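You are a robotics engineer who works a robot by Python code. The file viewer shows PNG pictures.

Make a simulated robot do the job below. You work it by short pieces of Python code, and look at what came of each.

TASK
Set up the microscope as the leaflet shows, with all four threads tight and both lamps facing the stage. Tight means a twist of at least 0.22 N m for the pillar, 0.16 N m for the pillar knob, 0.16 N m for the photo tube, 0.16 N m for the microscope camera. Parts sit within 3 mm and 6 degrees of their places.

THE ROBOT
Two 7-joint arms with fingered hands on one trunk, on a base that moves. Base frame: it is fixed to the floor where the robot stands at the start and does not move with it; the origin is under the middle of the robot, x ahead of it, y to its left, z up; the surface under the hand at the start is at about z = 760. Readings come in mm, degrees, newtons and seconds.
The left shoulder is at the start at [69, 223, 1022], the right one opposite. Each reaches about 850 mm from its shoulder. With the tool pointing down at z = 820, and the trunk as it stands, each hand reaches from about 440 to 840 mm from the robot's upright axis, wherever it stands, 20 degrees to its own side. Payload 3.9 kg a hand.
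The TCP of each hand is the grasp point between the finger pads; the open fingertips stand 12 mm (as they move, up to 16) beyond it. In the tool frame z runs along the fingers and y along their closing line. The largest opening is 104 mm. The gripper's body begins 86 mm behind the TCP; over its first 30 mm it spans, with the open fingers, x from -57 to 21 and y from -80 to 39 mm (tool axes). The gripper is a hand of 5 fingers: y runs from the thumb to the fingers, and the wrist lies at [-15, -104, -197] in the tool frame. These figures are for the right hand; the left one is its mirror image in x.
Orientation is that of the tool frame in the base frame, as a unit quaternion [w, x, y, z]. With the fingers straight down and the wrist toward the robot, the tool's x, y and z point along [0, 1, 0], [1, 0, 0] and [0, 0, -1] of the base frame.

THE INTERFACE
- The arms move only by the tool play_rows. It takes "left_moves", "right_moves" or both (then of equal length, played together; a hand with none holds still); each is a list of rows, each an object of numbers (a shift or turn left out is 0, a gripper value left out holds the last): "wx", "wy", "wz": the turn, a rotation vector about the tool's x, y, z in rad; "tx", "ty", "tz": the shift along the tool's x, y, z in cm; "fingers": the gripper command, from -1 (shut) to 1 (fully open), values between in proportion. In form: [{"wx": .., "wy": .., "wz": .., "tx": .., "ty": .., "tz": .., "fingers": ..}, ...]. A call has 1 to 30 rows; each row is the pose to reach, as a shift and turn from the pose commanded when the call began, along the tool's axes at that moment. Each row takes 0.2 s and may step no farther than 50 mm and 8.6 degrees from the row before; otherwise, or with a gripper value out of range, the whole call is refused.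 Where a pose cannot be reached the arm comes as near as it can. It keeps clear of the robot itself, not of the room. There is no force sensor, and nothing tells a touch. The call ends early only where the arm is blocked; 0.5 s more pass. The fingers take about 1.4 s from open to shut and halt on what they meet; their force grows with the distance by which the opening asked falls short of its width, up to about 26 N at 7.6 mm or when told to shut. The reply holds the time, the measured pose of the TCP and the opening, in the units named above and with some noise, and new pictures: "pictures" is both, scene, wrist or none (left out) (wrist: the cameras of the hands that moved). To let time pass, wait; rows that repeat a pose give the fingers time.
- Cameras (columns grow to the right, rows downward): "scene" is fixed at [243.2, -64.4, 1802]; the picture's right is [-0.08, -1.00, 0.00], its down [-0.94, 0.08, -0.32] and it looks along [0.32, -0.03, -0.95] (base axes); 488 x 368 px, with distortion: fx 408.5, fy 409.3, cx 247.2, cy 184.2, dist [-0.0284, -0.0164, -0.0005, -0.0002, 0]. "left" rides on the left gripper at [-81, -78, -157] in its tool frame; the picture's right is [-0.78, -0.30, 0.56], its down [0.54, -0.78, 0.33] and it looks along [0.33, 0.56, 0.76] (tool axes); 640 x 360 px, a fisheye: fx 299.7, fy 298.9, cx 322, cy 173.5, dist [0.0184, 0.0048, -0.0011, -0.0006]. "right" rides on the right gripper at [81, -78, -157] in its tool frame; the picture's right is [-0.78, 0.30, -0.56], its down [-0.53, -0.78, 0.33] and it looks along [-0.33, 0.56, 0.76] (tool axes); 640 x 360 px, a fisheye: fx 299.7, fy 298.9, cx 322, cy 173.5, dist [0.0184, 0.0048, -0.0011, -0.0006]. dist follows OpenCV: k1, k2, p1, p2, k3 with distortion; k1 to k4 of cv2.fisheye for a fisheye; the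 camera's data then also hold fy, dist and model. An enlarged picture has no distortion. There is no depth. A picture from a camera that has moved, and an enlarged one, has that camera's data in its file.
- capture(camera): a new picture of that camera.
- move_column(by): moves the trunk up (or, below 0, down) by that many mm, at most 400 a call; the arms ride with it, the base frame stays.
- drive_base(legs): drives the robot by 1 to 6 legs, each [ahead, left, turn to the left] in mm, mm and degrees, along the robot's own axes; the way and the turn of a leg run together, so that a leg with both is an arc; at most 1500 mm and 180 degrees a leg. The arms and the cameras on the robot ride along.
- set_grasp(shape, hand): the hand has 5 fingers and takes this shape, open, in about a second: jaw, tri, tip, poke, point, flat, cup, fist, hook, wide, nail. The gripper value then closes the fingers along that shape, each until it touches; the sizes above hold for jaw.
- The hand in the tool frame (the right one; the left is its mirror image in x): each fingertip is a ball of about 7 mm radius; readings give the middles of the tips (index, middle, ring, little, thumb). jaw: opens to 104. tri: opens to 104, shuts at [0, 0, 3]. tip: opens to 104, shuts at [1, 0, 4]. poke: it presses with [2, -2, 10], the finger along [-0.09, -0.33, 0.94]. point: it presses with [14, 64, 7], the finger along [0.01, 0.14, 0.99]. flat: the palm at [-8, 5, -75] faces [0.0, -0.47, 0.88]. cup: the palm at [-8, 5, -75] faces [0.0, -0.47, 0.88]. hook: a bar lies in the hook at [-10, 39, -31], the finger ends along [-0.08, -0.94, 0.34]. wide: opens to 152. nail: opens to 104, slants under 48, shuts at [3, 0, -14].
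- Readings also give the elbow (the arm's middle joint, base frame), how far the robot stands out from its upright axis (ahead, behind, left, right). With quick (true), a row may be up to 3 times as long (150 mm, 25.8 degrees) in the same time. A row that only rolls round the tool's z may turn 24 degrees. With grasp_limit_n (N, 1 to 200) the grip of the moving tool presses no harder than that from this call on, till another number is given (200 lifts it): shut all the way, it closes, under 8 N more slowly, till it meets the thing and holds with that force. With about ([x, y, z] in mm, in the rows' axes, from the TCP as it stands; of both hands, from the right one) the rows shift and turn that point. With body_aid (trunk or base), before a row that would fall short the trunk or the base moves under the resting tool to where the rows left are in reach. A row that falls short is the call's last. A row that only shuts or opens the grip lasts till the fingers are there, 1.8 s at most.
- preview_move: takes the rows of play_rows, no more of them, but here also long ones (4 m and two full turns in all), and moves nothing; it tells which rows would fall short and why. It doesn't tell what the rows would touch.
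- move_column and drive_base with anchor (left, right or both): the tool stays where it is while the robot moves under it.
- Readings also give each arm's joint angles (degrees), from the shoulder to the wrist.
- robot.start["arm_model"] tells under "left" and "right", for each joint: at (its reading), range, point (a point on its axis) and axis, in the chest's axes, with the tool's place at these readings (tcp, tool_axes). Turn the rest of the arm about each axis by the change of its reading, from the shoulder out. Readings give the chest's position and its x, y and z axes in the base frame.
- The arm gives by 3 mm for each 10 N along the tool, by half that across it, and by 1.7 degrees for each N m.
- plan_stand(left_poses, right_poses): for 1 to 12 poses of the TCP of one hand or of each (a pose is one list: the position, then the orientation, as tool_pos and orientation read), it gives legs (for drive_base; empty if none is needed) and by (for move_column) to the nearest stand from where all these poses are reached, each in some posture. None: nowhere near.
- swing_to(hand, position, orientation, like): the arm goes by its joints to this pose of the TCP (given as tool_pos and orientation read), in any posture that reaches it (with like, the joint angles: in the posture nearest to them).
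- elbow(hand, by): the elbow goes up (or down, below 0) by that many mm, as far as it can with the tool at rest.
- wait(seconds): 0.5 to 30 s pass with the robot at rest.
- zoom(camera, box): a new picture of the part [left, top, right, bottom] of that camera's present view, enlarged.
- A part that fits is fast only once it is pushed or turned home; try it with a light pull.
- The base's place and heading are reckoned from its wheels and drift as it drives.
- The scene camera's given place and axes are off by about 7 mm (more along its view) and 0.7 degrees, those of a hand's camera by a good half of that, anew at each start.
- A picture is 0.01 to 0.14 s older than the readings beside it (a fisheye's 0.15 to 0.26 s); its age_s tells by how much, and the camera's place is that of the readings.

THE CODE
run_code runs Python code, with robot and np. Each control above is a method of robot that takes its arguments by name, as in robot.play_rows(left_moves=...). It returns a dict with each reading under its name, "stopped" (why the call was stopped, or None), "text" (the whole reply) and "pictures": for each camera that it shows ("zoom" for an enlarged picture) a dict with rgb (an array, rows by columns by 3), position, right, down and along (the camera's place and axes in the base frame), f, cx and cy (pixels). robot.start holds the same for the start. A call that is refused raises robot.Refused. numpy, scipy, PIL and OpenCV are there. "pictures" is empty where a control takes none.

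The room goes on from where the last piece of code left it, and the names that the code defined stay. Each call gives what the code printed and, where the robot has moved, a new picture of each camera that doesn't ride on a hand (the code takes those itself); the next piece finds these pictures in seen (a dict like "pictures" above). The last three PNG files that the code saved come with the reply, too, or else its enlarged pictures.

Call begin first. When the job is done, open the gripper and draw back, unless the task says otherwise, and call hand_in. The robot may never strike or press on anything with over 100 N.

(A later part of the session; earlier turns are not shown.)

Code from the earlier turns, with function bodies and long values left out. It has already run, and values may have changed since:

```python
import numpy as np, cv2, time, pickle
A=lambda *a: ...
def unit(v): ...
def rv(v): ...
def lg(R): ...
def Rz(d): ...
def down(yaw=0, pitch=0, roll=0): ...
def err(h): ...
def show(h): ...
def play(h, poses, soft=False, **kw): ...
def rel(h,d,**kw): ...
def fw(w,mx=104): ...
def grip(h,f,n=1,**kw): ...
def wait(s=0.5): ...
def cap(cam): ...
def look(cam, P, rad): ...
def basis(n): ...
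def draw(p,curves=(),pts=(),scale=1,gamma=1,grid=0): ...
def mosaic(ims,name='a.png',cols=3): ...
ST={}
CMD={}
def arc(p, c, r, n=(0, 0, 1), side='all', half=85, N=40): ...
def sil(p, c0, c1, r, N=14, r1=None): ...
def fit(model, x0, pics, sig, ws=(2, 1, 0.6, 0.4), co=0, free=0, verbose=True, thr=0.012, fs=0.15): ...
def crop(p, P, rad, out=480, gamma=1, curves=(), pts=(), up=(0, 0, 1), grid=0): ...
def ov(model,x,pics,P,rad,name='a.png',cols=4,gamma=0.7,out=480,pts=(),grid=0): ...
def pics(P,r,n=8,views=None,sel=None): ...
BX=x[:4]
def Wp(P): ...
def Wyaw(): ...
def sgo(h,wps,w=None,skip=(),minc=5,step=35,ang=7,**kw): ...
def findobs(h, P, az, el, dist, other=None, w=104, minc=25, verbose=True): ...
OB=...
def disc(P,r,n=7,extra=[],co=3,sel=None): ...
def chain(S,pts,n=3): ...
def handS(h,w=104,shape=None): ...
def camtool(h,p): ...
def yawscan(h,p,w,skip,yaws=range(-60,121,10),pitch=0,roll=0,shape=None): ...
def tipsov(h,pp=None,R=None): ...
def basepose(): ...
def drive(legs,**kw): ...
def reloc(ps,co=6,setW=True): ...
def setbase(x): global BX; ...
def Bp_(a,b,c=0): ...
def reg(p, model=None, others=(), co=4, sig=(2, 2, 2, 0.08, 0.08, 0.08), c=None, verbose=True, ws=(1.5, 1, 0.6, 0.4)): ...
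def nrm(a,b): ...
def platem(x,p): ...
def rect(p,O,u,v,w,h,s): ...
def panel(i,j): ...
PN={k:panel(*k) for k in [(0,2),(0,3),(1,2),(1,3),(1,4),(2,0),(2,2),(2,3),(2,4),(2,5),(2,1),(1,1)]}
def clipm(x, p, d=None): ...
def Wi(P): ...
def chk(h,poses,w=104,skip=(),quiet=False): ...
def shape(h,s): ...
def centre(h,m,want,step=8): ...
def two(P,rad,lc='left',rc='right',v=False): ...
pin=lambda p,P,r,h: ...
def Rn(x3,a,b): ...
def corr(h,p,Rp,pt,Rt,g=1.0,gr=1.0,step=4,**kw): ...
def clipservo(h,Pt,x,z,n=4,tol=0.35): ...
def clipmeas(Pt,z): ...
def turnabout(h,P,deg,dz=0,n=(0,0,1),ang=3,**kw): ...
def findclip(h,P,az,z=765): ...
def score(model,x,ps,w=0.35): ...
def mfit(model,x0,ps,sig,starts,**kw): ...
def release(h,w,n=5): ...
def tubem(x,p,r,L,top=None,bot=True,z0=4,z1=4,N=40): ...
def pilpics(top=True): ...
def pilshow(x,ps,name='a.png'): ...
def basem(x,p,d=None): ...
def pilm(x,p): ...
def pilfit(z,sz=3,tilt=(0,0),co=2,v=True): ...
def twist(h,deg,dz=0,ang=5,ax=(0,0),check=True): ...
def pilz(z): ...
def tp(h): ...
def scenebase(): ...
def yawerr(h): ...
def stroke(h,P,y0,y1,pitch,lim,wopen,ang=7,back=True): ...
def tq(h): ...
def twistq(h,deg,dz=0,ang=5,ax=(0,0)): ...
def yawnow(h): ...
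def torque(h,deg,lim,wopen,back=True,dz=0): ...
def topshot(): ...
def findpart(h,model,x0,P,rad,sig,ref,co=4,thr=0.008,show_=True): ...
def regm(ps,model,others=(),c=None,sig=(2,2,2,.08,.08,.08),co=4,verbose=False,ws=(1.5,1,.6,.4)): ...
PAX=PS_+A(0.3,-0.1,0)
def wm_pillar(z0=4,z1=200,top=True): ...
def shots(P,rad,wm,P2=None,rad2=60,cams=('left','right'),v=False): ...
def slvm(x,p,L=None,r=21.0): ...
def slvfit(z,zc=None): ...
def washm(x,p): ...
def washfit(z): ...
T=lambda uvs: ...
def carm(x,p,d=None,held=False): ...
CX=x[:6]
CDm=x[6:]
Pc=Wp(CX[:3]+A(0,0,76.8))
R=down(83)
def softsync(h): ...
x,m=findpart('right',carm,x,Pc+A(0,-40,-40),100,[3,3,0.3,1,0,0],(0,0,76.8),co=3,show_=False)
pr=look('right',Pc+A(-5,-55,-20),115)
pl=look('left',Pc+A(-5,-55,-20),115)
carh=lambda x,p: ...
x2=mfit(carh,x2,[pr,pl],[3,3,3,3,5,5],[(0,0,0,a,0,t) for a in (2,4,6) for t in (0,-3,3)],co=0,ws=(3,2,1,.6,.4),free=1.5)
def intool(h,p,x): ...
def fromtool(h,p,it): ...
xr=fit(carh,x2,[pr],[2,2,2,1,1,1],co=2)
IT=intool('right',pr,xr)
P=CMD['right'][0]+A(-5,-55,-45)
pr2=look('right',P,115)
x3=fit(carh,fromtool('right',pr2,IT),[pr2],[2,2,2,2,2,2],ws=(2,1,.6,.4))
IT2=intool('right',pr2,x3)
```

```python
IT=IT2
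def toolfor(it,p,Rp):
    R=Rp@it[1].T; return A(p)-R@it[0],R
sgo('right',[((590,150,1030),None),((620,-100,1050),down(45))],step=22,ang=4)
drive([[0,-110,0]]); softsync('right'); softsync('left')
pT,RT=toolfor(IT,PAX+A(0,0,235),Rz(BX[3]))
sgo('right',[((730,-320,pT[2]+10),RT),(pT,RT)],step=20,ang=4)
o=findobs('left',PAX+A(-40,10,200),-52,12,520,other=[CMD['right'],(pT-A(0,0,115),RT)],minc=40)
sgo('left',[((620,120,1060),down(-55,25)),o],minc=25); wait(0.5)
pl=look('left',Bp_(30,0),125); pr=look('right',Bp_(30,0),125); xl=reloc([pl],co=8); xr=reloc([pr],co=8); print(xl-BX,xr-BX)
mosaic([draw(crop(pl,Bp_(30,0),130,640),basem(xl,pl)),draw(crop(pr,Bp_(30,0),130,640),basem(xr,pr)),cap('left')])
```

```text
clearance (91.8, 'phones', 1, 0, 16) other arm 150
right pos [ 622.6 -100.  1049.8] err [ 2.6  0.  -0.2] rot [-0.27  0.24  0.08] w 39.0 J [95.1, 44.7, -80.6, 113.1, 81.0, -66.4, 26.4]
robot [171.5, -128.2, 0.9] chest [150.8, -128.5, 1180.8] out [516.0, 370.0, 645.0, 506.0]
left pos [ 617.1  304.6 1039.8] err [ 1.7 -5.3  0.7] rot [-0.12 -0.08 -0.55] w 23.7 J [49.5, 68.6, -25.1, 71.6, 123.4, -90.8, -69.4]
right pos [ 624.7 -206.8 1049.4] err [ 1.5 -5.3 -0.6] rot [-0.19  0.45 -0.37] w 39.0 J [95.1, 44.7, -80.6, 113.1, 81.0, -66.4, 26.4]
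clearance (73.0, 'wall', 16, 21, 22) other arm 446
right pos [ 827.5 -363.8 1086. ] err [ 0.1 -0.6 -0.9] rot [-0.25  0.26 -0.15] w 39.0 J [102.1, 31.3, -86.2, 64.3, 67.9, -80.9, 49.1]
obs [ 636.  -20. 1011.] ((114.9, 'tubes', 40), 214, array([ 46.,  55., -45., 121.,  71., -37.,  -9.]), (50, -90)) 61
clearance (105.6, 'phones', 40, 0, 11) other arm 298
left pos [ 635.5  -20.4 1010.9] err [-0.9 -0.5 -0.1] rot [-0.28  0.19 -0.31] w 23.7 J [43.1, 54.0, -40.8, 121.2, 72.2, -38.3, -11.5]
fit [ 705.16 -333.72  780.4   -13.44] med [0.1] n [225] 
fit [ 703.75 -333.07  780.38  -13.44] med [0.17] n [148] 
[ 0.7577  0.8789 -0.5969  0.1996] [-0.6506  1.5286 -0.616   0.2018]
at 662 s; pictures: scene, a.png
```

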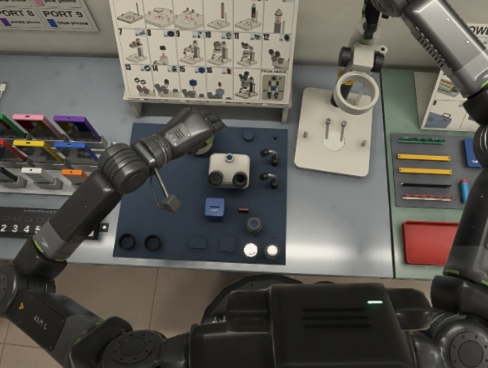

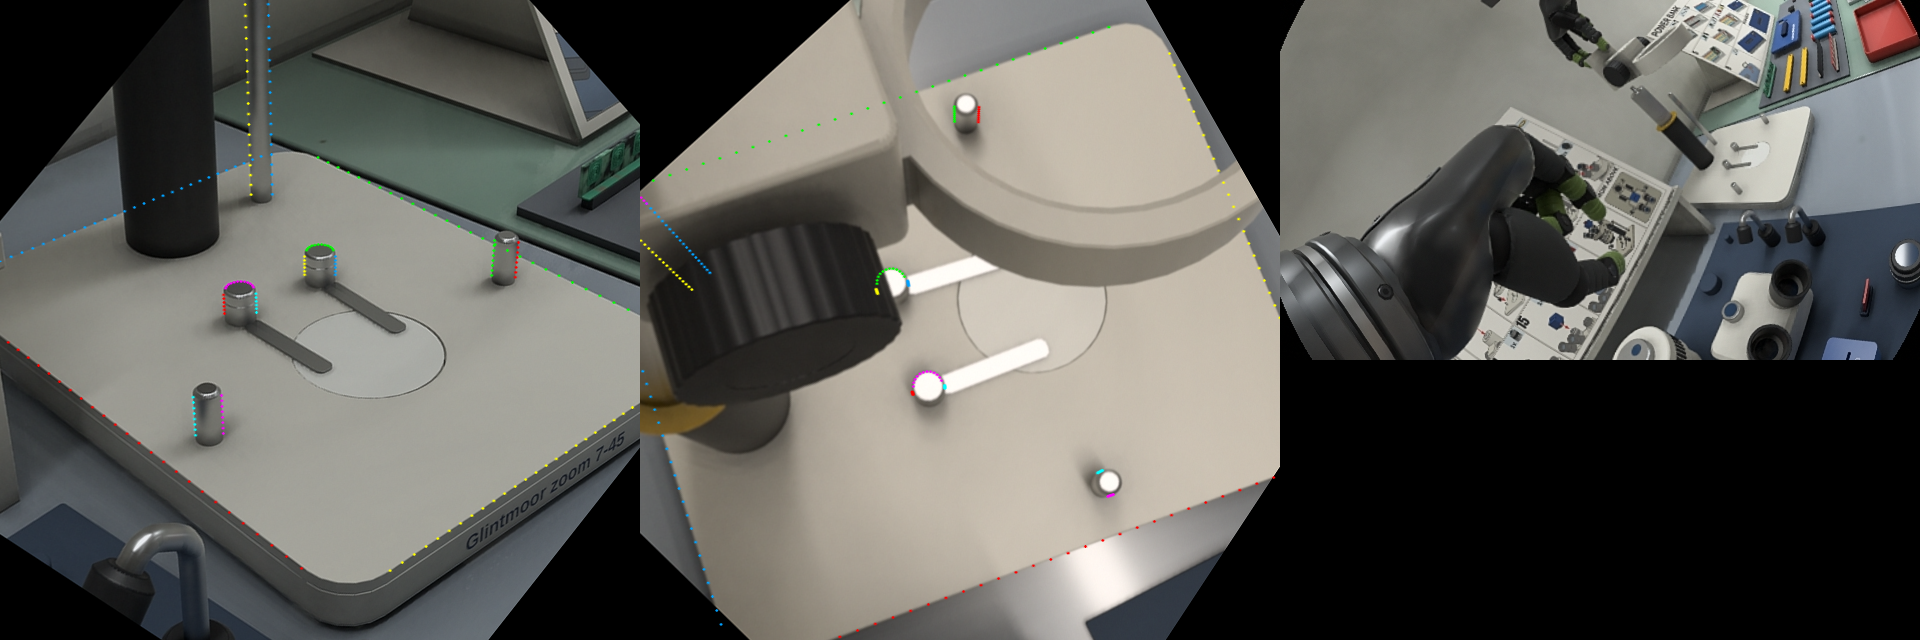

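```python
setbase([704.5,-333.4,781,-13.44]); PAX=Bp_(125.4,0,0); PS_=PAX.copy(); Ptop=PAX+A(0,0,205)
def wm2(ztop=200,stud=True):
    def f(q):
        cs=basem(BX,q)+sil(q,PAX+A(0,0,4),PAX+A(0,0,112),20.9,30)
        if q['cam']=='left':
            if ztop>130: cs+=sil(q,PAX+A(0,0,130),PAX+A(0,0,ztop),16,30)
            if stud: cs+=sil(q,PAX+A(0,0,206),PAX+A(0,0,215),3.7,6)+[arc(q,PAX+A(0,0,205),14.2,side='far',half=70,N=20)]
        return cs
    return f
def carfit(x0,z,multi=False):
    ps=shots(Bp_(70,0,z+35),115,wm2(min(200,z-4),z>222))
    if multi: x=mfit(carh,x0,ps,[3,3,3,3,3,3],[(0,0,0,a,t,0) for a in (0,-1.5,1.5) for t in (0,-1.5,1.5)],co=3,ws=(2,1,.6,.4))
    else: x=fit(carh,x0,ps,[2,2,2,2,2,2],co=2,ws=(1.5,1,.6,.4))
    print('offset',(x[:3]-PAX).round(2),(x[3:]-[BX[3],0,0]).round(2)); return x,ps
x,ps=carfit(np.r_[PAX+A(0,0,235),BX[3],0,0],235,True)
ov(lambda x,p:carh(x,p)+wm2()(p),x,ps,Bp_(70,0,260),120,out=900)
```

```text
Traceback (most recent call last):
  File "code96", line 16, in <module>
    x,ps=carfit(np.r_[PAX+A(0,0,235),BX[3],0,0],235,True)
         ~~~~~~^^^^^^^^^^^^^^^^^^^^^^^^^^^^^^^^^^^^^^^^^^
  File "code96", line 13, in carfit
    if multi: x=mfit(carh,x0,ps,[3,3,3,3,3,3],[(0,0,0,a,t,0) for a in (0,-1.5,1.5) for t in (0,-1.5,1.5)],co=3,ws=(2,1,.6,.4))
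                ~~~~^^^^^^^^^^^^^^^^^^^^^^^^^^^^^^^^^^^^^^^^^^^^^^^^^^^^^^^^^^^^^^^^^^^^^^^^^^^^^^^^^^^^^^^^^^^^^^^^^^^^^^^^^^
  File "code61", line 11, in mfit
    x=fit(model,A(x0)+A(d),ps,sig,verbose=False,**kw); s=score(model,x,ps)
ValueError: operands could not be broadcast together with shapes (280,2) (240,2)
at 663 s; pictures: scene, 1261_zoom.png, 1262_zoom.png, 1263_zoom.png
```

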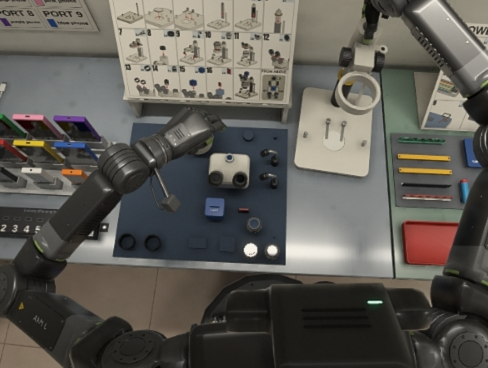

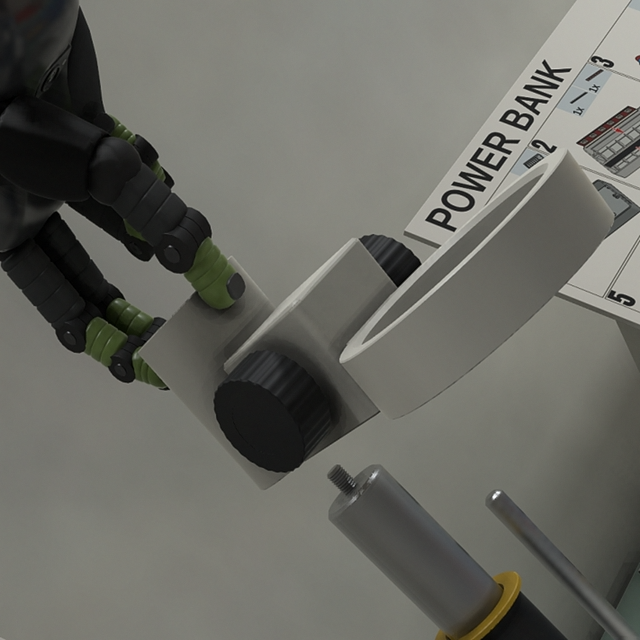

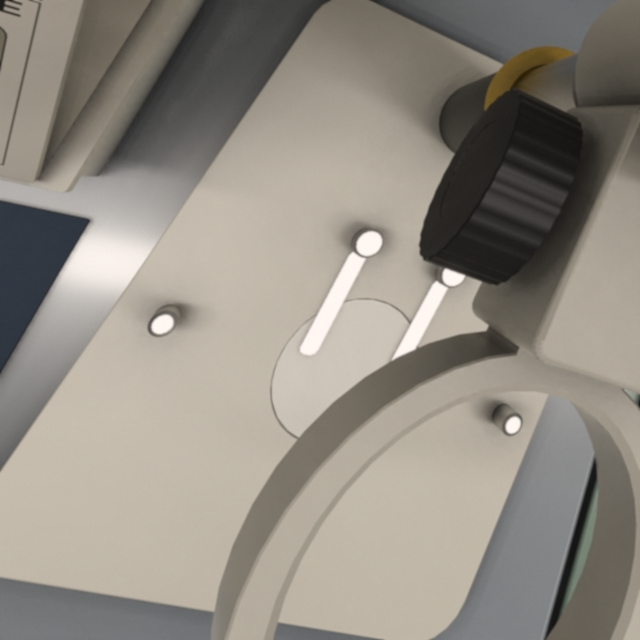

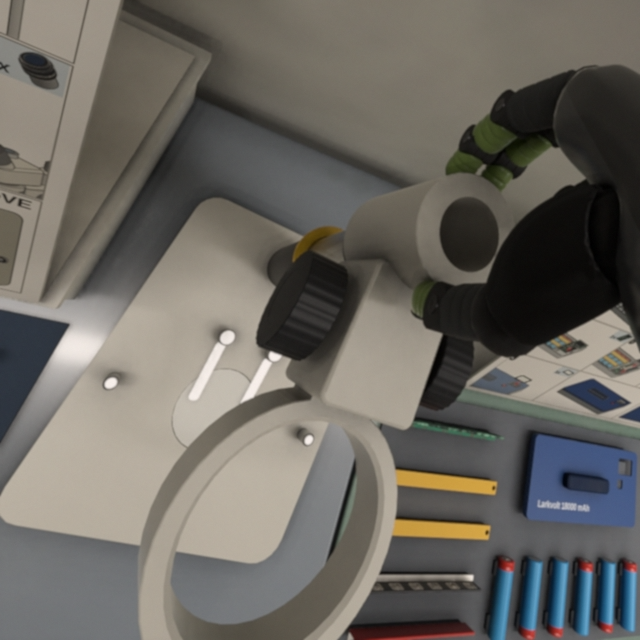

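```python
def carh(x,p):
    H,ro,ri,L,rr,hr,ye,re,reo,he,wb,xb,hb=CDm
    R=Rn(*x[3:6]); c=A(x[:3]); W=lambda P:A(P)@R.T+c; n=R[:,2]; cs=[]; cam=p['cam']
    t=W((0,0,H))
    if cam!='left': cs+=[arc(p,t,ri,n,'all',N=40),arc(p,t,ro,n,'all',N=40)]
    else: cs+=[arc(p,t,ro,n,'near',70,20)]
    cs+=sil(p,W((0,0,2)),W((0,0,H-2)),ro,30)+[arc(p,c,ro,n,'near',80,24)]
    t=W((-L,0,hr)); cs+=[arc(p,t,rr,n,'all',N=60),arc(p,W((-L,0,0)),rr,n,'near',80,36)]+sil(p,W((-L,0,2)),W((-L,0,hr-2)),rr,8)
    if cam=='scene': e=W((0,ye,he)); cs+=[arc(p,e,re,n,'all',N=20),arc(p,e,reo,n,'far',80,14)]
    return cs
def carfit(x0,z,multi=False):
    ps=shots(Bp_(70,0,z+35),115,wm2(min(200,z-4),z>222),cams=('left','right','scene'))
    if multi: x=mfit(carh,x0,ps,[3,3,3,3,3,3],[(0,0,0,a,t,0) for a in (0,-1.5,1.5) for t in (0,-1.5,1.5)],co=3,ws=(2,1,.6,.4))
    else: x=fit(carh,x0,ps,[2,2,2,2,2,2],co=2,ws=(1.5,1,.6,.4))
    print('offset',(x[:3]-PAX).round(2),(x[3:]-[BX[3],0,0]).round(2)); return x,ps
x,ps=carfit(np.r_[PAX+A(0,0,235),BX[3],0,0],235,True)
ov(lambda x,p:carh(x,p)+wm2()(p),x,ps,Bp_(70,0,260),120,out=640)
```

```text
best 0.27 [ 827.64 -364.28 1013.04  -12.26   -2.35   -3.29]
offset [  1.17  -1.74 232.04] [ 1.18 -2.35 -3.29]
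at 663 s; pictures: scene, a.png
```

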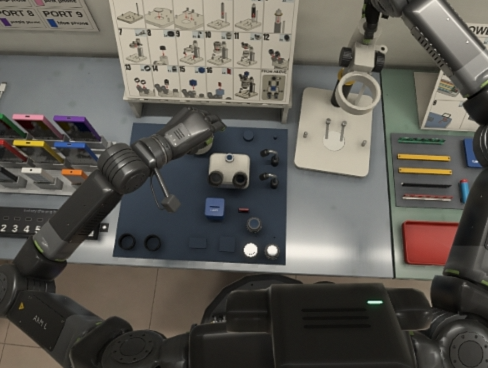

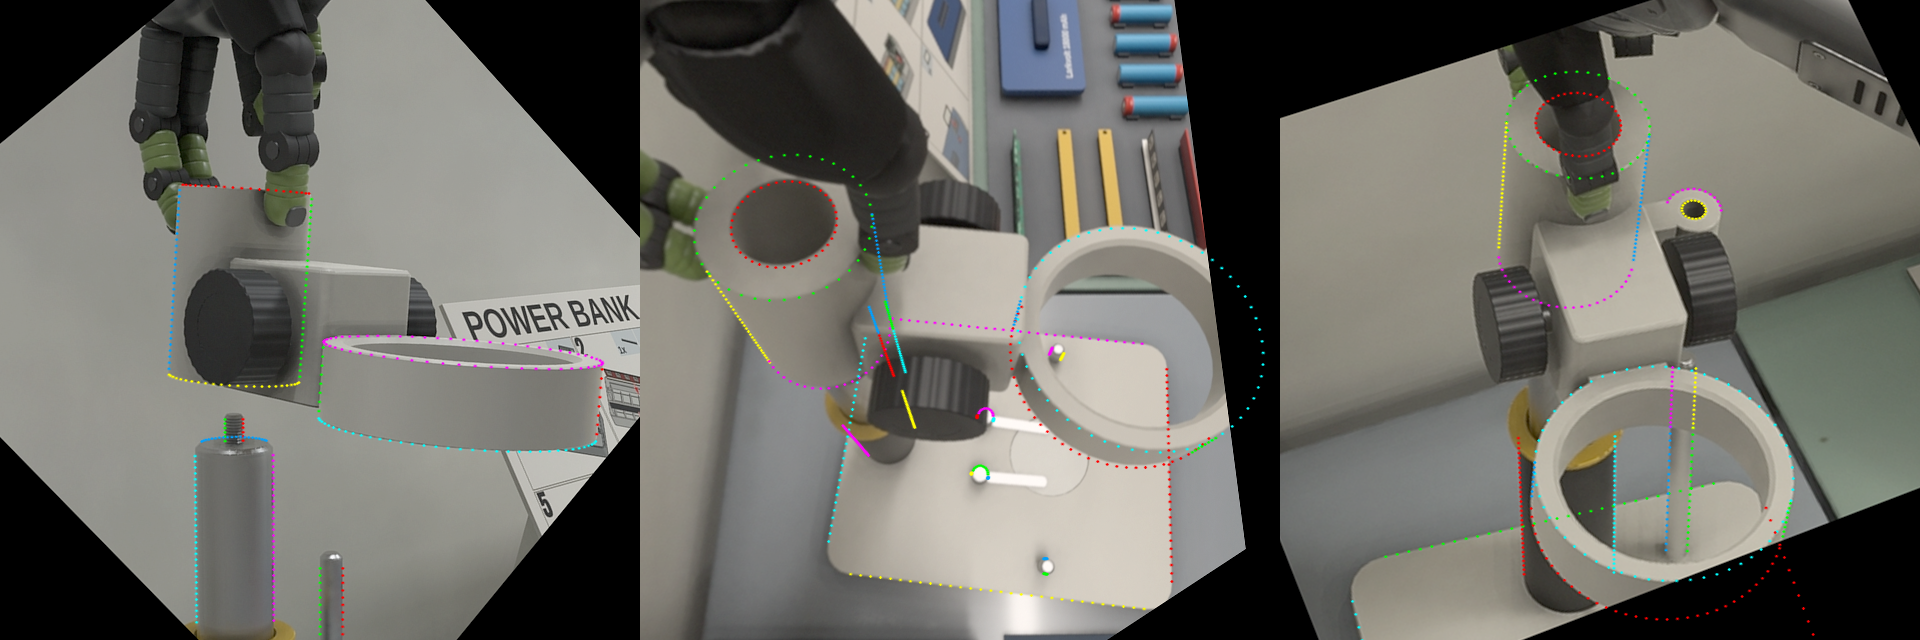

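```python
for k in range(4):
    z=222 if k==0 else 209
    corr('right',x[:3],Rn(*x[3:]),PAX+A(0,0,z),Rz(BX[3]),step=5); x,ps=carfit(np.r_[PAX+A(0,0,z),BX[3],0,0],z,k==0)
    if k and np.linalg.norm((x[:3]-PAX)[:2])<0.6 and abs(x[3:]-[BX[3],0,0]).max()<0.4: break
ov(lambda x,p:carh(x,p),x,ps,Bp_(70,0,240),120,out=640)
```

```text
right pos [ 829.8 -359.4 1074.9] err [ 0.5 -2.1 -1.7] rot [ 0.02  0.24 -0.3 ] w 39.0 J [101.7, 27.7, -87.6, 60.6, 66.9, -83.0, 48.9]
best 0.32 [ 827.88 -360.5  1003.03  -14.47   -0.59   -0.88]
offset [  1.42   2.05 222.03] [-1.03 -0.59 -0.88]
right pos [ 827.4 -358.6 1063.1] err [-1.2 -0.4 -0.4] rot [-0.16  0.43 -0.24] w 39.0 J [100.8, 27.6, -88.0, 61.0, 66.4, -82.7, 48.1]
fit [ 825.34 -361.88  991.28  -13.54    0.06   -0.17] med [0.29, 0.19, 0.17] n [169, 165, 220] 
offset [ -1.13   0.67 210.28] [-0.1   0.06 -0.17]
right pos [ 828.2 -361.8 1061.2] err [-1.4 -3.2 -1. ] rot [ 0.01  0.49 -0.34] w 39.0 J [100.6, 27.6, -88.0, 60.8, 66.4, -82.6, 48.0]
fit [ 826.03 -362.68  989.88  -13.55    0.04   -0.2 ] med [0.19, 0.24, 0.19] n [178, 165, 219] 
offset [ -0.44  -0.14 208.88] [-0.11  0.04 -0.2 ]
at 668 s; pictures: scene, a.png
```

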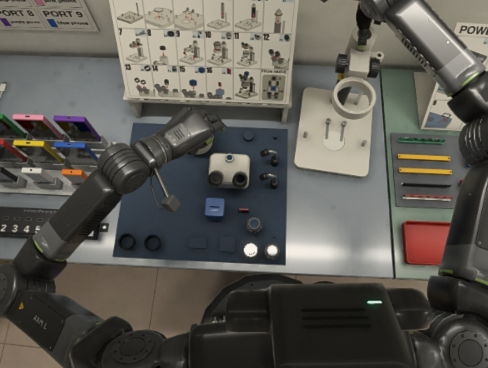

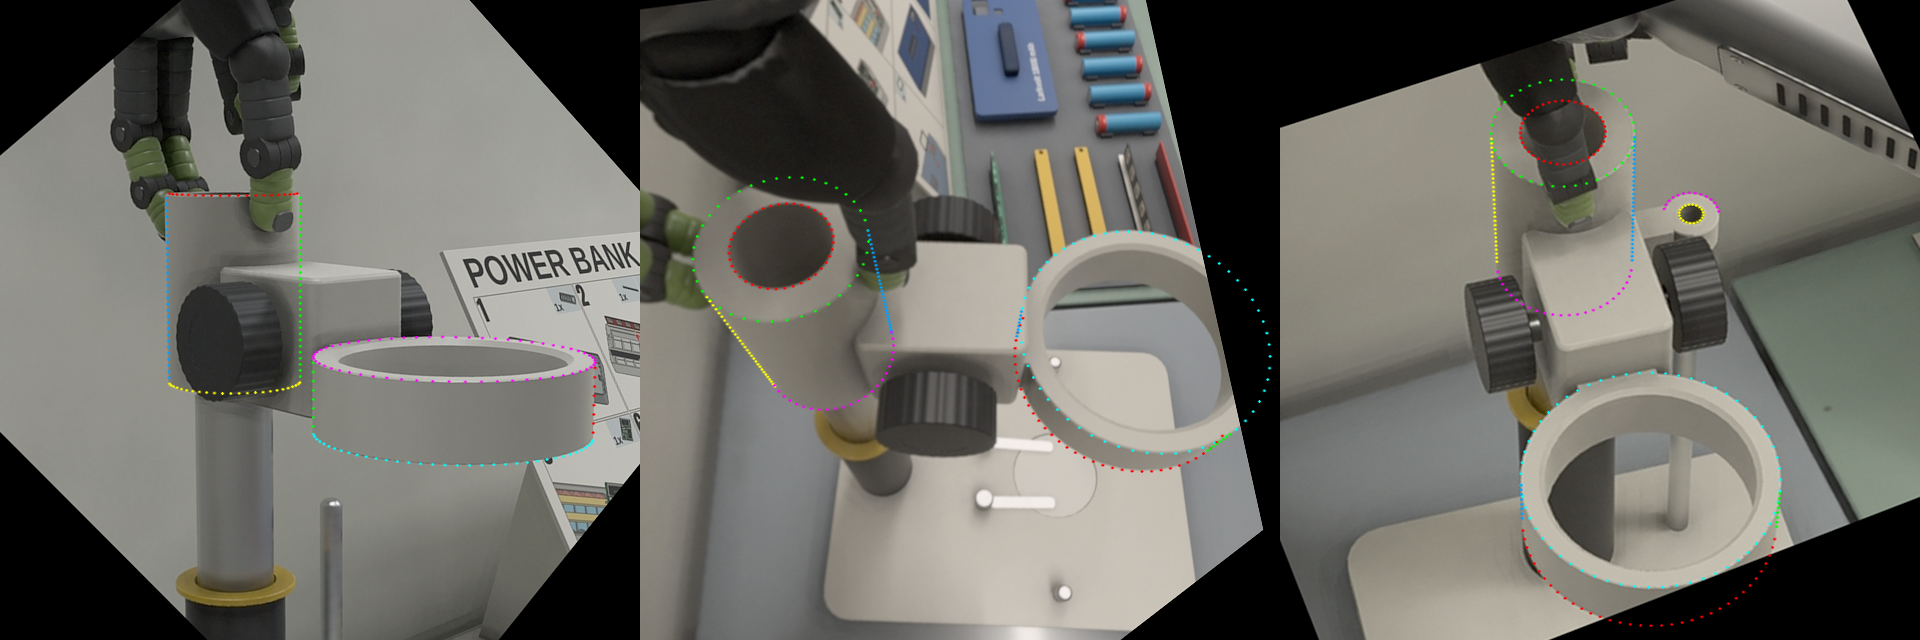

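```python
def cardown(x,dz,step=2,extra=(0,0)):
    z=x[2]-PAX[2]-dz; rel('right',(extra[0],extra[1],-dz),step=step); return carfit(np.r_[PAX+A(0,0,z),x[3],0,0],z)
ims=[]; ok=True
for dz,st in ((10,1.5),(18,2.5),(26,3)):
    z0=x[2]; x,ps=cardown(x,dz,st,(0.3,0.1) if dz==10 else (0,0)); ims.append(draw(crop(ps[0],Bp_(70,0,x[2]-781+20),120,640),carh(x,ps[0])))
    if z0-x[2]<dz-2.5 or abs(x[4:]).max()>1.5: ok=False; print('not sliding'); break
mosaic(ims)
```

```text
right pos [ 829.  -359.  1052.3] err [-0.9 -0.5  0.1] rot [ 0.01  0.49 -0.34] w 39.0 J [99.6, 27.8, -88.1, 61.4, 65.7, -81.9, 48.7]
fit [ 826.24 -362.54  979.62  -13.41   -0.02    0.45] med [0.16, 0.25, 0.15] n [173, 163, 213] 
offset [ -0.22   0.01 198.62] [ 0.03 -0.02  0.45]
right pos [ 829.4 -359.4 1034.2] err [-0.5 -0.9 -0. ] rot [ 0.01  0.49 -0.34] w 39.0 J [97.9, 28.1, -88.3, 62.0, 64.8, -80.6, 49.6]
fit [ 826.39 -362.67  961.85  -13.39    0.32    0.35] med [0.21, 0.25, 0.13] n [163, 166, 216] 
offset [ -0.08  -0.13 180.85] [0.05 0.32 0.35]
right pos [ 828.1 -360.5 1008. ] err [-1.8 -2.  -0.2] rot [ 0.01  0.49 -0.34] w 39.0 J [96.9, 28.7, -91.9, 63.3, 65.3, -77.2, 52.0]
fit [ 826.51 -362.7   935.03  -13.17   -0.25    0.44] med [0.16, 0.18, 0.17] n [176, 167, 219] 
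offset [  0.05  -0.16 154.03] [ 0.27 -0.25  0.44]
at 675 s; pictures: scene, a.png
```

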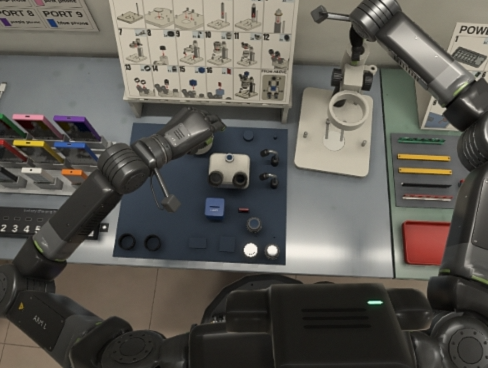

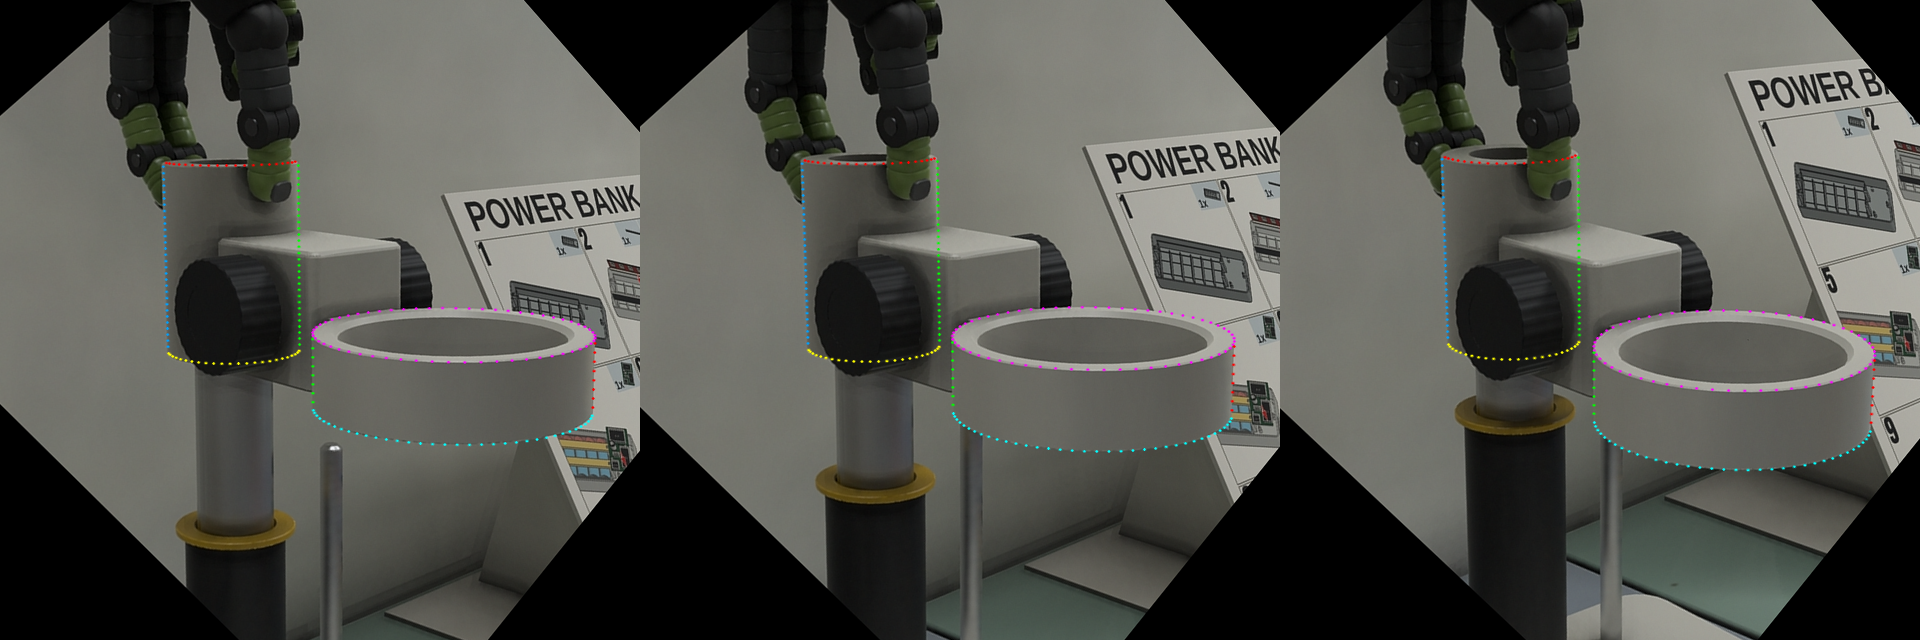

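```python
ims=[]
for dz,st in ((12,1.5),(None,2)):
    if dz is None: dz=x[2]-PAX[2]-124.8+1.0
    z0=x[2]; x,ps=cardown(x,dz,st); ims.append(draw(crop(ps[0],Bp_(70,0,x[2]-781+20),120,640),carh(x,ps[0])))
    if z0-x[2]<dz-2.5 or abs(x[4:]).max()>1.5: print('not sliding'); break
s=look('scene',Bp_(125,-45,140),40); ims.append(crop(s,Bp_(125,-45,140),40,640))
mosaic(ims)
```

```text
right pos [ 829.4 -361.5  998.5] err [-0.5 -3.   2.3] rot [-0.08  0.42 -0.33] w 39.1 J [96.0, 28.7, -92.0, 63.3, 64.6, -76.5, 52.4]
fit [ 826.42 -362.89  926.39  -13.35   -0.14    0.68] med [0.16, 0.21, 0.16] n [176, 168, 229] 
offset [ -0.04  -0.35 145.39] [ 0.09 -0.14  0.68]
not sliding
at 677 s; pictures: scene, a.png
```

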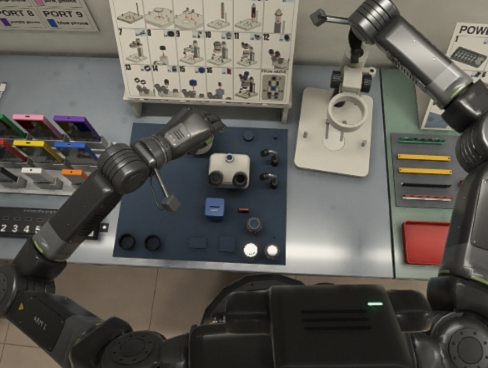

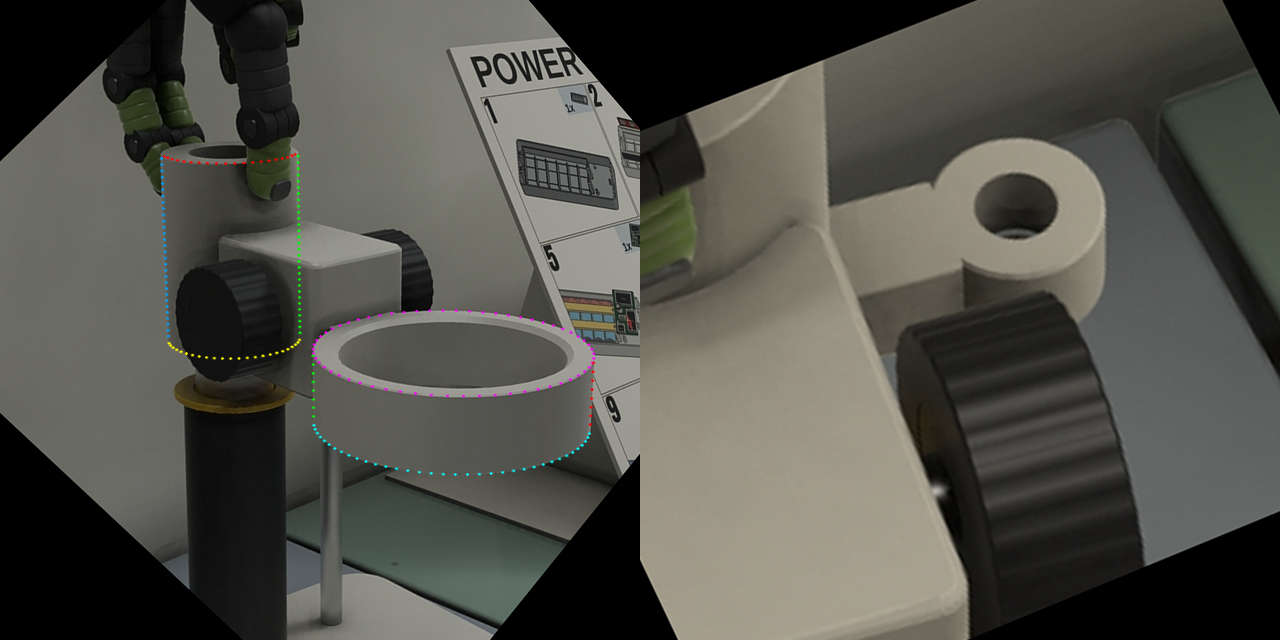

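```python
def wiggle(h,P,amp,n=(0,0,1),cycles=2,dz=0,tilt=0):
    c,C=CMD[h]; P=A(P); ps=[]; N=8*cycles
    for k in range(1,N+1):
        a=2*np.pi*k/8; R=rv(unit(n)*np.radians(amp*np.sin(a)))
        if tilt and k<N: u,v=basis(n); R=rv(np.radians(tilt)*(u*np.cos(a)+v*np.sin(a)))@R
        ps.append((P+R@(c-P)+unit(n)*dz*k/N,R@C,None))
    play(h,ps); show(h)
e,_=err('right'); wiggle('right',PAX+A(0,0,200)-A(e[0],e[1],0),2.0)
x,ps=carfit(x,x[2]-781); s=look('scene',Bp_(125,-45,140),40)
mosaic([draw(crop(ps[0],Bp_(70,0,x[2]-781+20),120,640),carh(x,ps[0])),crop(s,Bp_(125,-45,140),40,640)])
```

```text
right pos [ 827.5 -359.9  994.8] err [-2.4 -1.4 -1.4] rot [-0.27  0.28 -0.32] w 39.1 J [95.3, 28.9, -91.4, 63.9, 63.6, -76.6, 52.9]
fit [ 826.22 -362.75  922.54  -13.29   -0.36    0.23] med [0.13, 0.17, 0.16] n [169, 169, 213] 
offset [ -0.25  -0.2  141.54] [ 0.15 -0.36  0.23]
at 681 s; pictures: scene, a.png
```

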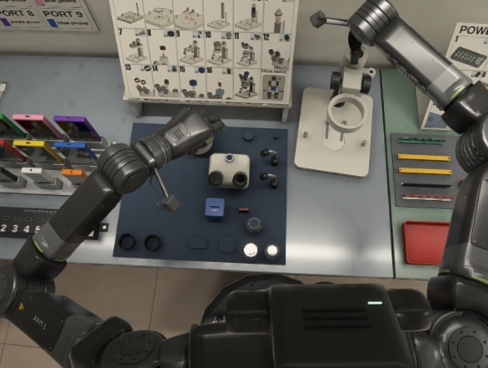

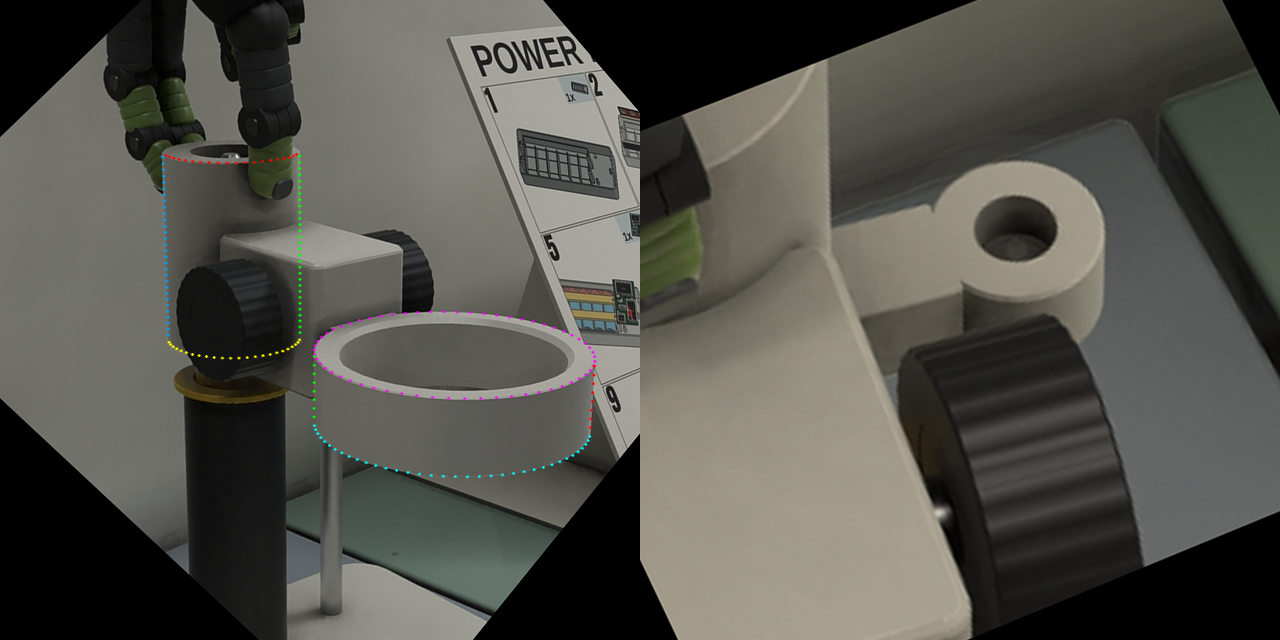

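```python
for k in range(3):
    z=x[2]-PAX[2]; dz=min(9,z-124.8+1.5)
    wiggle('right',CMD['right'][0],0.8,dz=-dz); x,ps=carfit(np.r_[PAX+A(0,0,max(124.8,z-dz)),x[3],0,0],z-dz)
    if x[2]-PAX[2]<125.8: break
ims=[draw(crop(ps[0],Bp_(70,0,x[2]-781+20),120,640),carh(x,ps[0]))]
if x[2]-PAX[2]<126:
    release('right',66); rel('right',(0,0,45),step=10); x,ps=carfit(x,125); CARX=x.copy()
    ims+=[draw(crop(ps[0],Bp_(70,0,145),120,640),carh(x,ps[0])),crop(look('left',Bp_(125,0,130),45),Bp_(125,0,130),45,640)]
mosaic(ims)
```

```text
right pos [ 828.  -360.3  985.7] err [-1.9 -1.8 -1.5] rot [-0.23  0.45 -0.07] w 39.2 J [94.2, 29.1, -91.1, 63.8, 63.2, -75.9, 52.7]
fit [ 826.32 -362.94  912.69  -13.36   -0.26   -0.26] med [0.12, 0.23, 0.19] n [172, 168, 211] 
offset [ -0.15  -0.39 131.69] [ 0.08 -0.26 -0.26]
right pos [ 829.1 -360.2  979.7] err [-0.8 -1.7  0.9] rot [-0.04  0.02 -0.07] w 39.2 J [93.5, 29.2, -91.0, 64.3, 62.3, -75.3, 53.5]
fit [ 826.4  -362.86  906.09  -13.4    -0.43    0.07] med [0.12, 0.27, 0.19] n [178, 155, 215] 
offset [ -0.06  -0.31 125.09] [ 0.04 -0.43  0.07]
right width 64.2
right pos [ 830.  -360.4 1023.9] err [ 0.1 -1.9  0.1] rot [ 0.09  0.4  -0.09] w 64.2 J [96.9, 28.4, -88.6, 62.3, 64.3, -79.3, 49.9]
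fit [ 826.42 -362.66  906.33  -13.57   -0.61    0.07] med [0.14, 0.23, 0.16] n [182, 188, 226] 
offset [ -0.05  -0.11 125.33] [-0.13 -0.61  0.07]
at 694 s; pictures: scene, a.png
```

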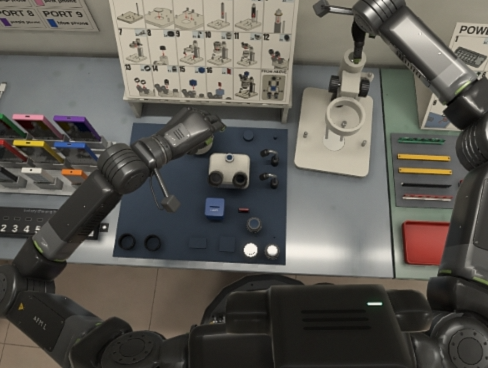

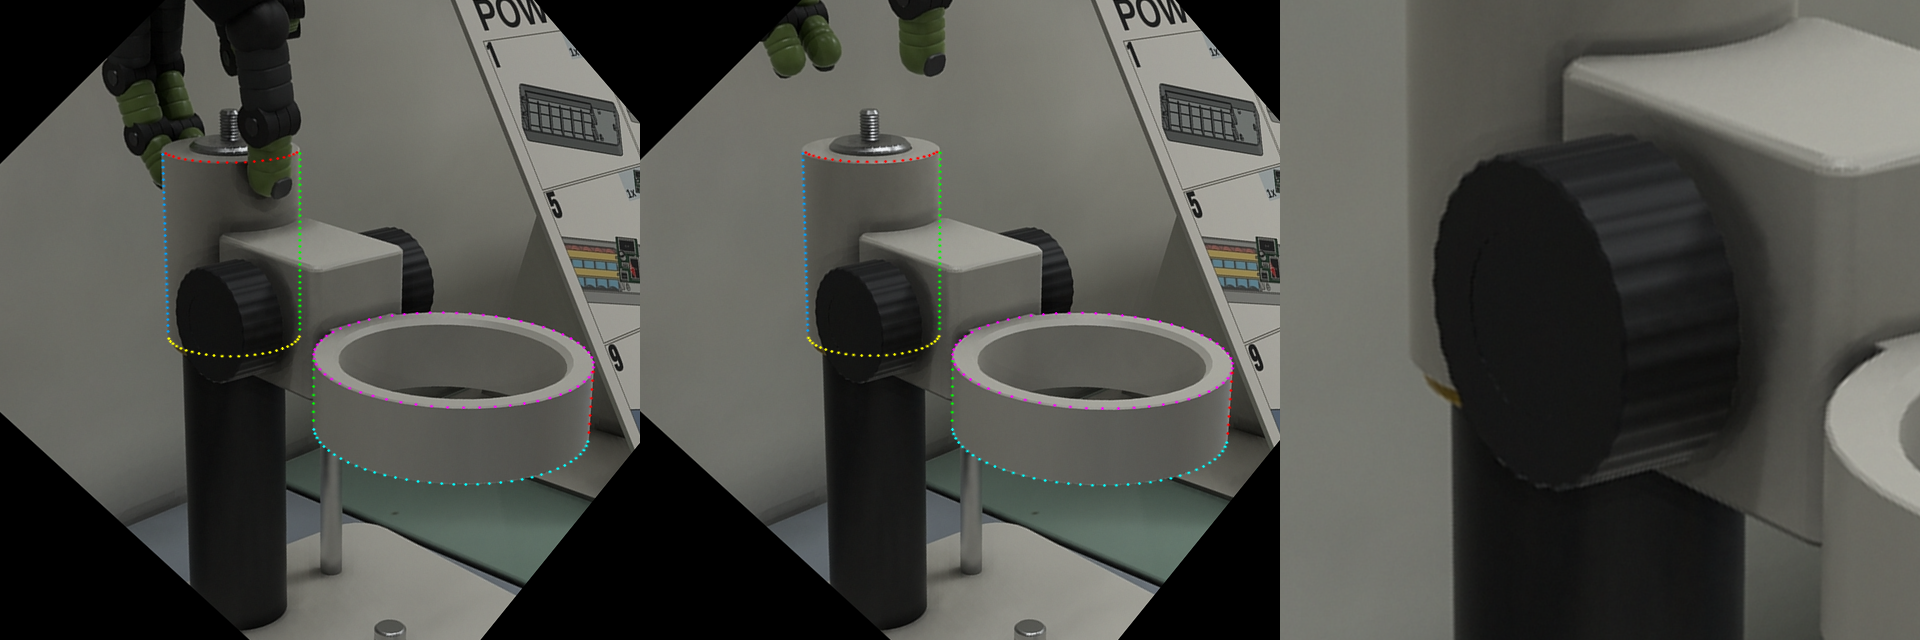

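```python
def addcyl(n,P,r,ztop,zbot=None):
    q=Wi(A(P[0],P[1],0)); OB[n]=('cyl',q[0],q[1],r,ztop)+((zbot,) if zbot is not None else ())
def addbox(n,P,half,R=None):
    OB[n]=('box',Wi(P),ST['W'][0].T@(Rz(BX[3]) if R is None else R),A(half))
addcyl('collar',PAX,27,983,906); addcyl('ring',Bp_(0,0),47,932,905); addbox('block',Bp_(75,0,150),(30,46,26)); addcyl('eye',Bp_(125,-52),11,921,905)
KV=pics((733,161,775),25,8)
x=fit(lambda x,p:tubem(x[:5],p,x[5],x[6],x[5]-2,z0=1,z1=3,N=10),[733,163,765,0,0,18,19],KV,[4,4,0.3,0,0,1,3],co=5,thr=0.006); KX=x
ov(lambda x,p:tubem(x[:5],p,x[5],x[6],x[5]-2,z0=1,z1=3,N=10),x,KV,x[:3]+A(0,0,10),30,gamma=0.5)
OB['knob']=('cyl',x[0],x[1],x[5],765+x[6])
yawscan('right',Wp(x[:3]+A(0,0,15)),50,('knob','mat','table'),yaws=range(0,110,10))
```

```text
views [8, 12, 10, 18, 17, 6, 14, 7]
fit [733.18 164.22 765.     0.     0.    19.84  19.14] med [0.09, 0.12, 0.2, 0.1, 0.15, 0.25, 0.08, 0.13] n [57, 58, 54, 60, 55, 65, 56, 56] 
[(0, 13.1, 'phones'), (10, 27.3, 'phones'), (20, 29.5, 'ledge'), (30, 30.2, 'ledge'), (40, 26.8, 'ledge'), (50, 24.9, 'ledge'), (60, 24.0, 'zoom'), (70, 22.3, 'zoom'), (80, 20.5, 'zoom'), (90, 19.6, 'zoom'), (100, 20.9, 'zoom')]
at 694 s; pictures: a.png
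```

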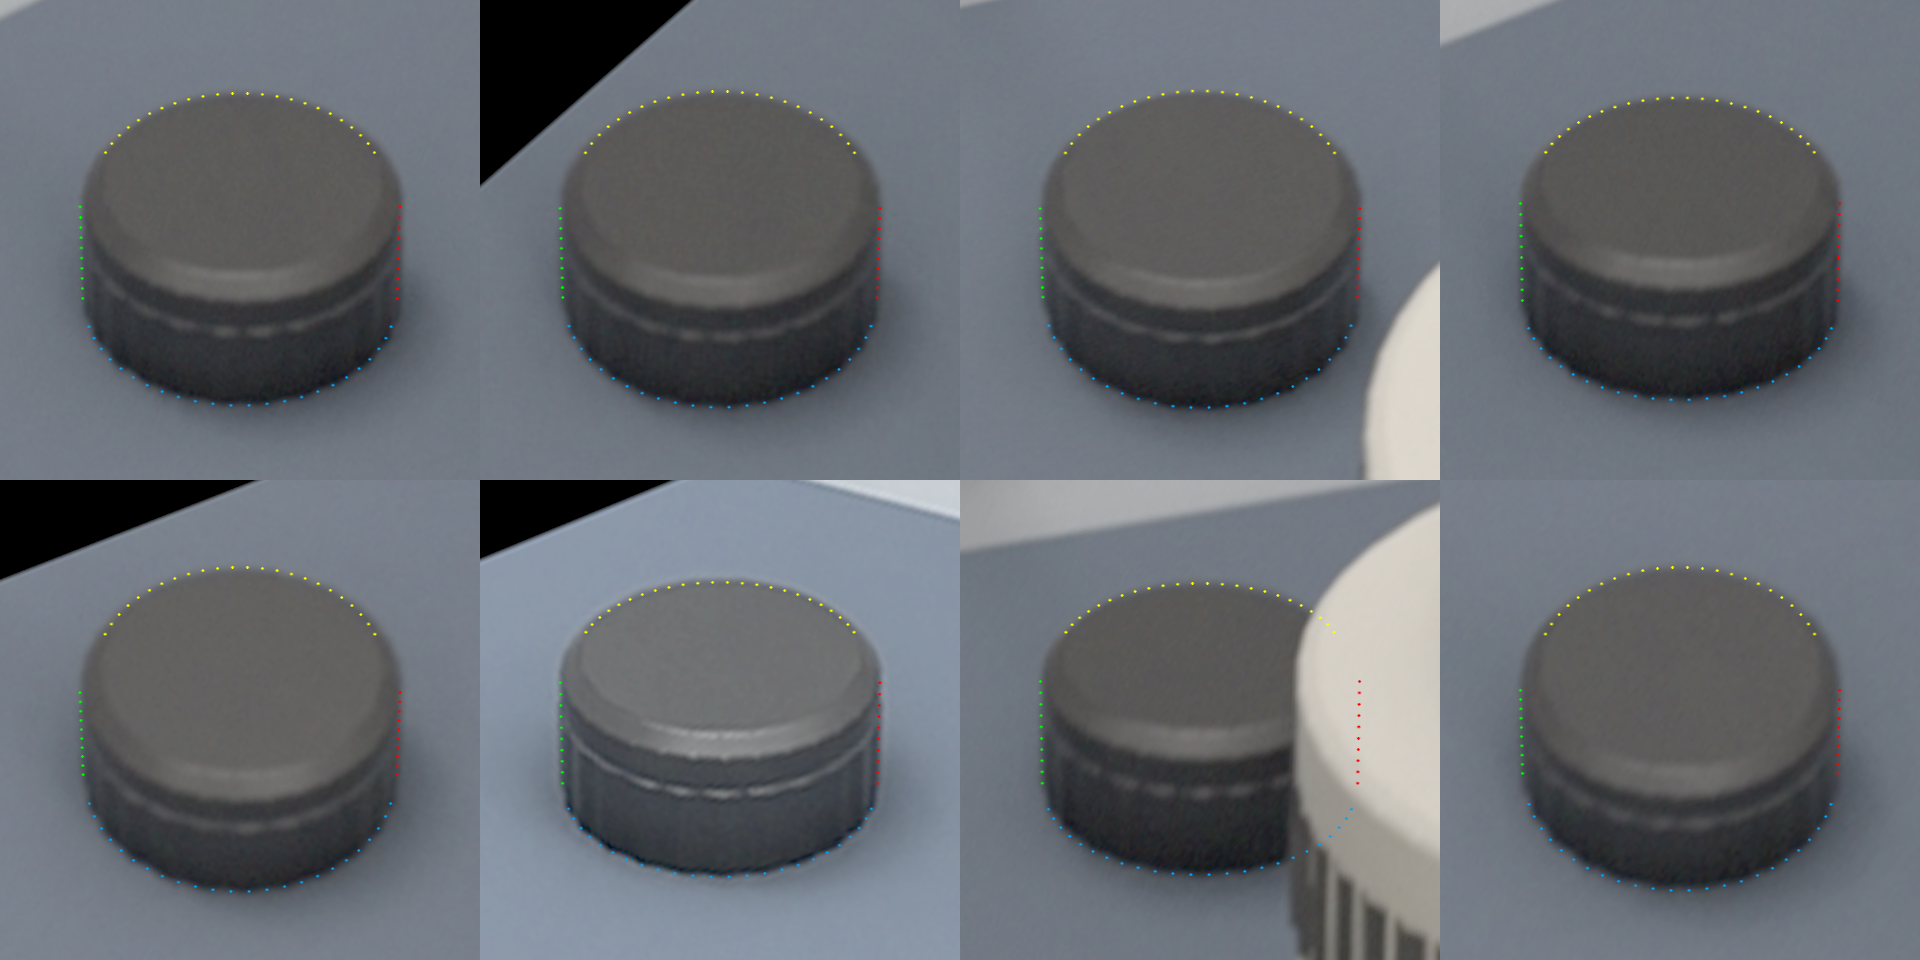

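```python
for k,v in PN.items(): print(k,type(v), v['rgb'].shape if isinstance(v,dict) else np.shape(v))
from PIL import Image
def toim(v):
    a=v['rgb'] if isinstance(v,dict) else v
    return a
ks=sorted(PN.keys())
ims=[cv2.resize(np.asarray(toim(PN[k])),(520,int(520*np.shape(toim(PN[k]))[0]/np.shape(toim(PN[k]))[1]))) for k in ks]
H=max(i.shape[0] for i in ims)
ims=[np.pad(i,((0,H-i.shape[0]),(0,0),(0,0))) for i in ims]
Image.fromarray(np.vstack([np.hstack(ims[0:3]),np.hstack(ims[3:6])])).save('a.png')
Image.fromarray(np.vstack([np.hstack(ims[6:9]),np.hstack(ims[9:12])])).save('b.png')
print(ks)
```

```text
(0, 2) <class 'numpy.ndarray'> (810, 630, 3)
(0, 3) <class 'numpy.ndarray'> (810, 630, 3)
(1, 2) <class 'numpy.ndarray'> (810, 630, 3)
(1, 3) <class 'numpy.ndarray'> (810, 630, 3)
(1, 4) <class 'numpy.ndarray'> (810, 630, 3)
(2, 0) <class 'numpy.ndarray'> (810, 630, 3)
(2, 2) <class 'numpy.ndarray'> (810, 630, 3)
(2, 3) <class 'numpy.ndarray'> (810, 630, 3)
(2, 4) <class 'numpy.ndarray'> (810, 630, 3)
(2, 5) <class 'numpy.ndarray'> (810, 630, 3)
(2, 1) <class 'numpy.ndarray'> (810, 630, 3)
(1, 1) <class 'numpy.ndarray'> (810, 630, 3)
[(0, 2), (0, 3), (1, 1), (1, 2), (1, 3), (1, 4), (2, 0), (2, 1), (2, 2), (2, 3), (2, 4), (2, 5)]
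at 694 s; pictures: a.png, b.png
```

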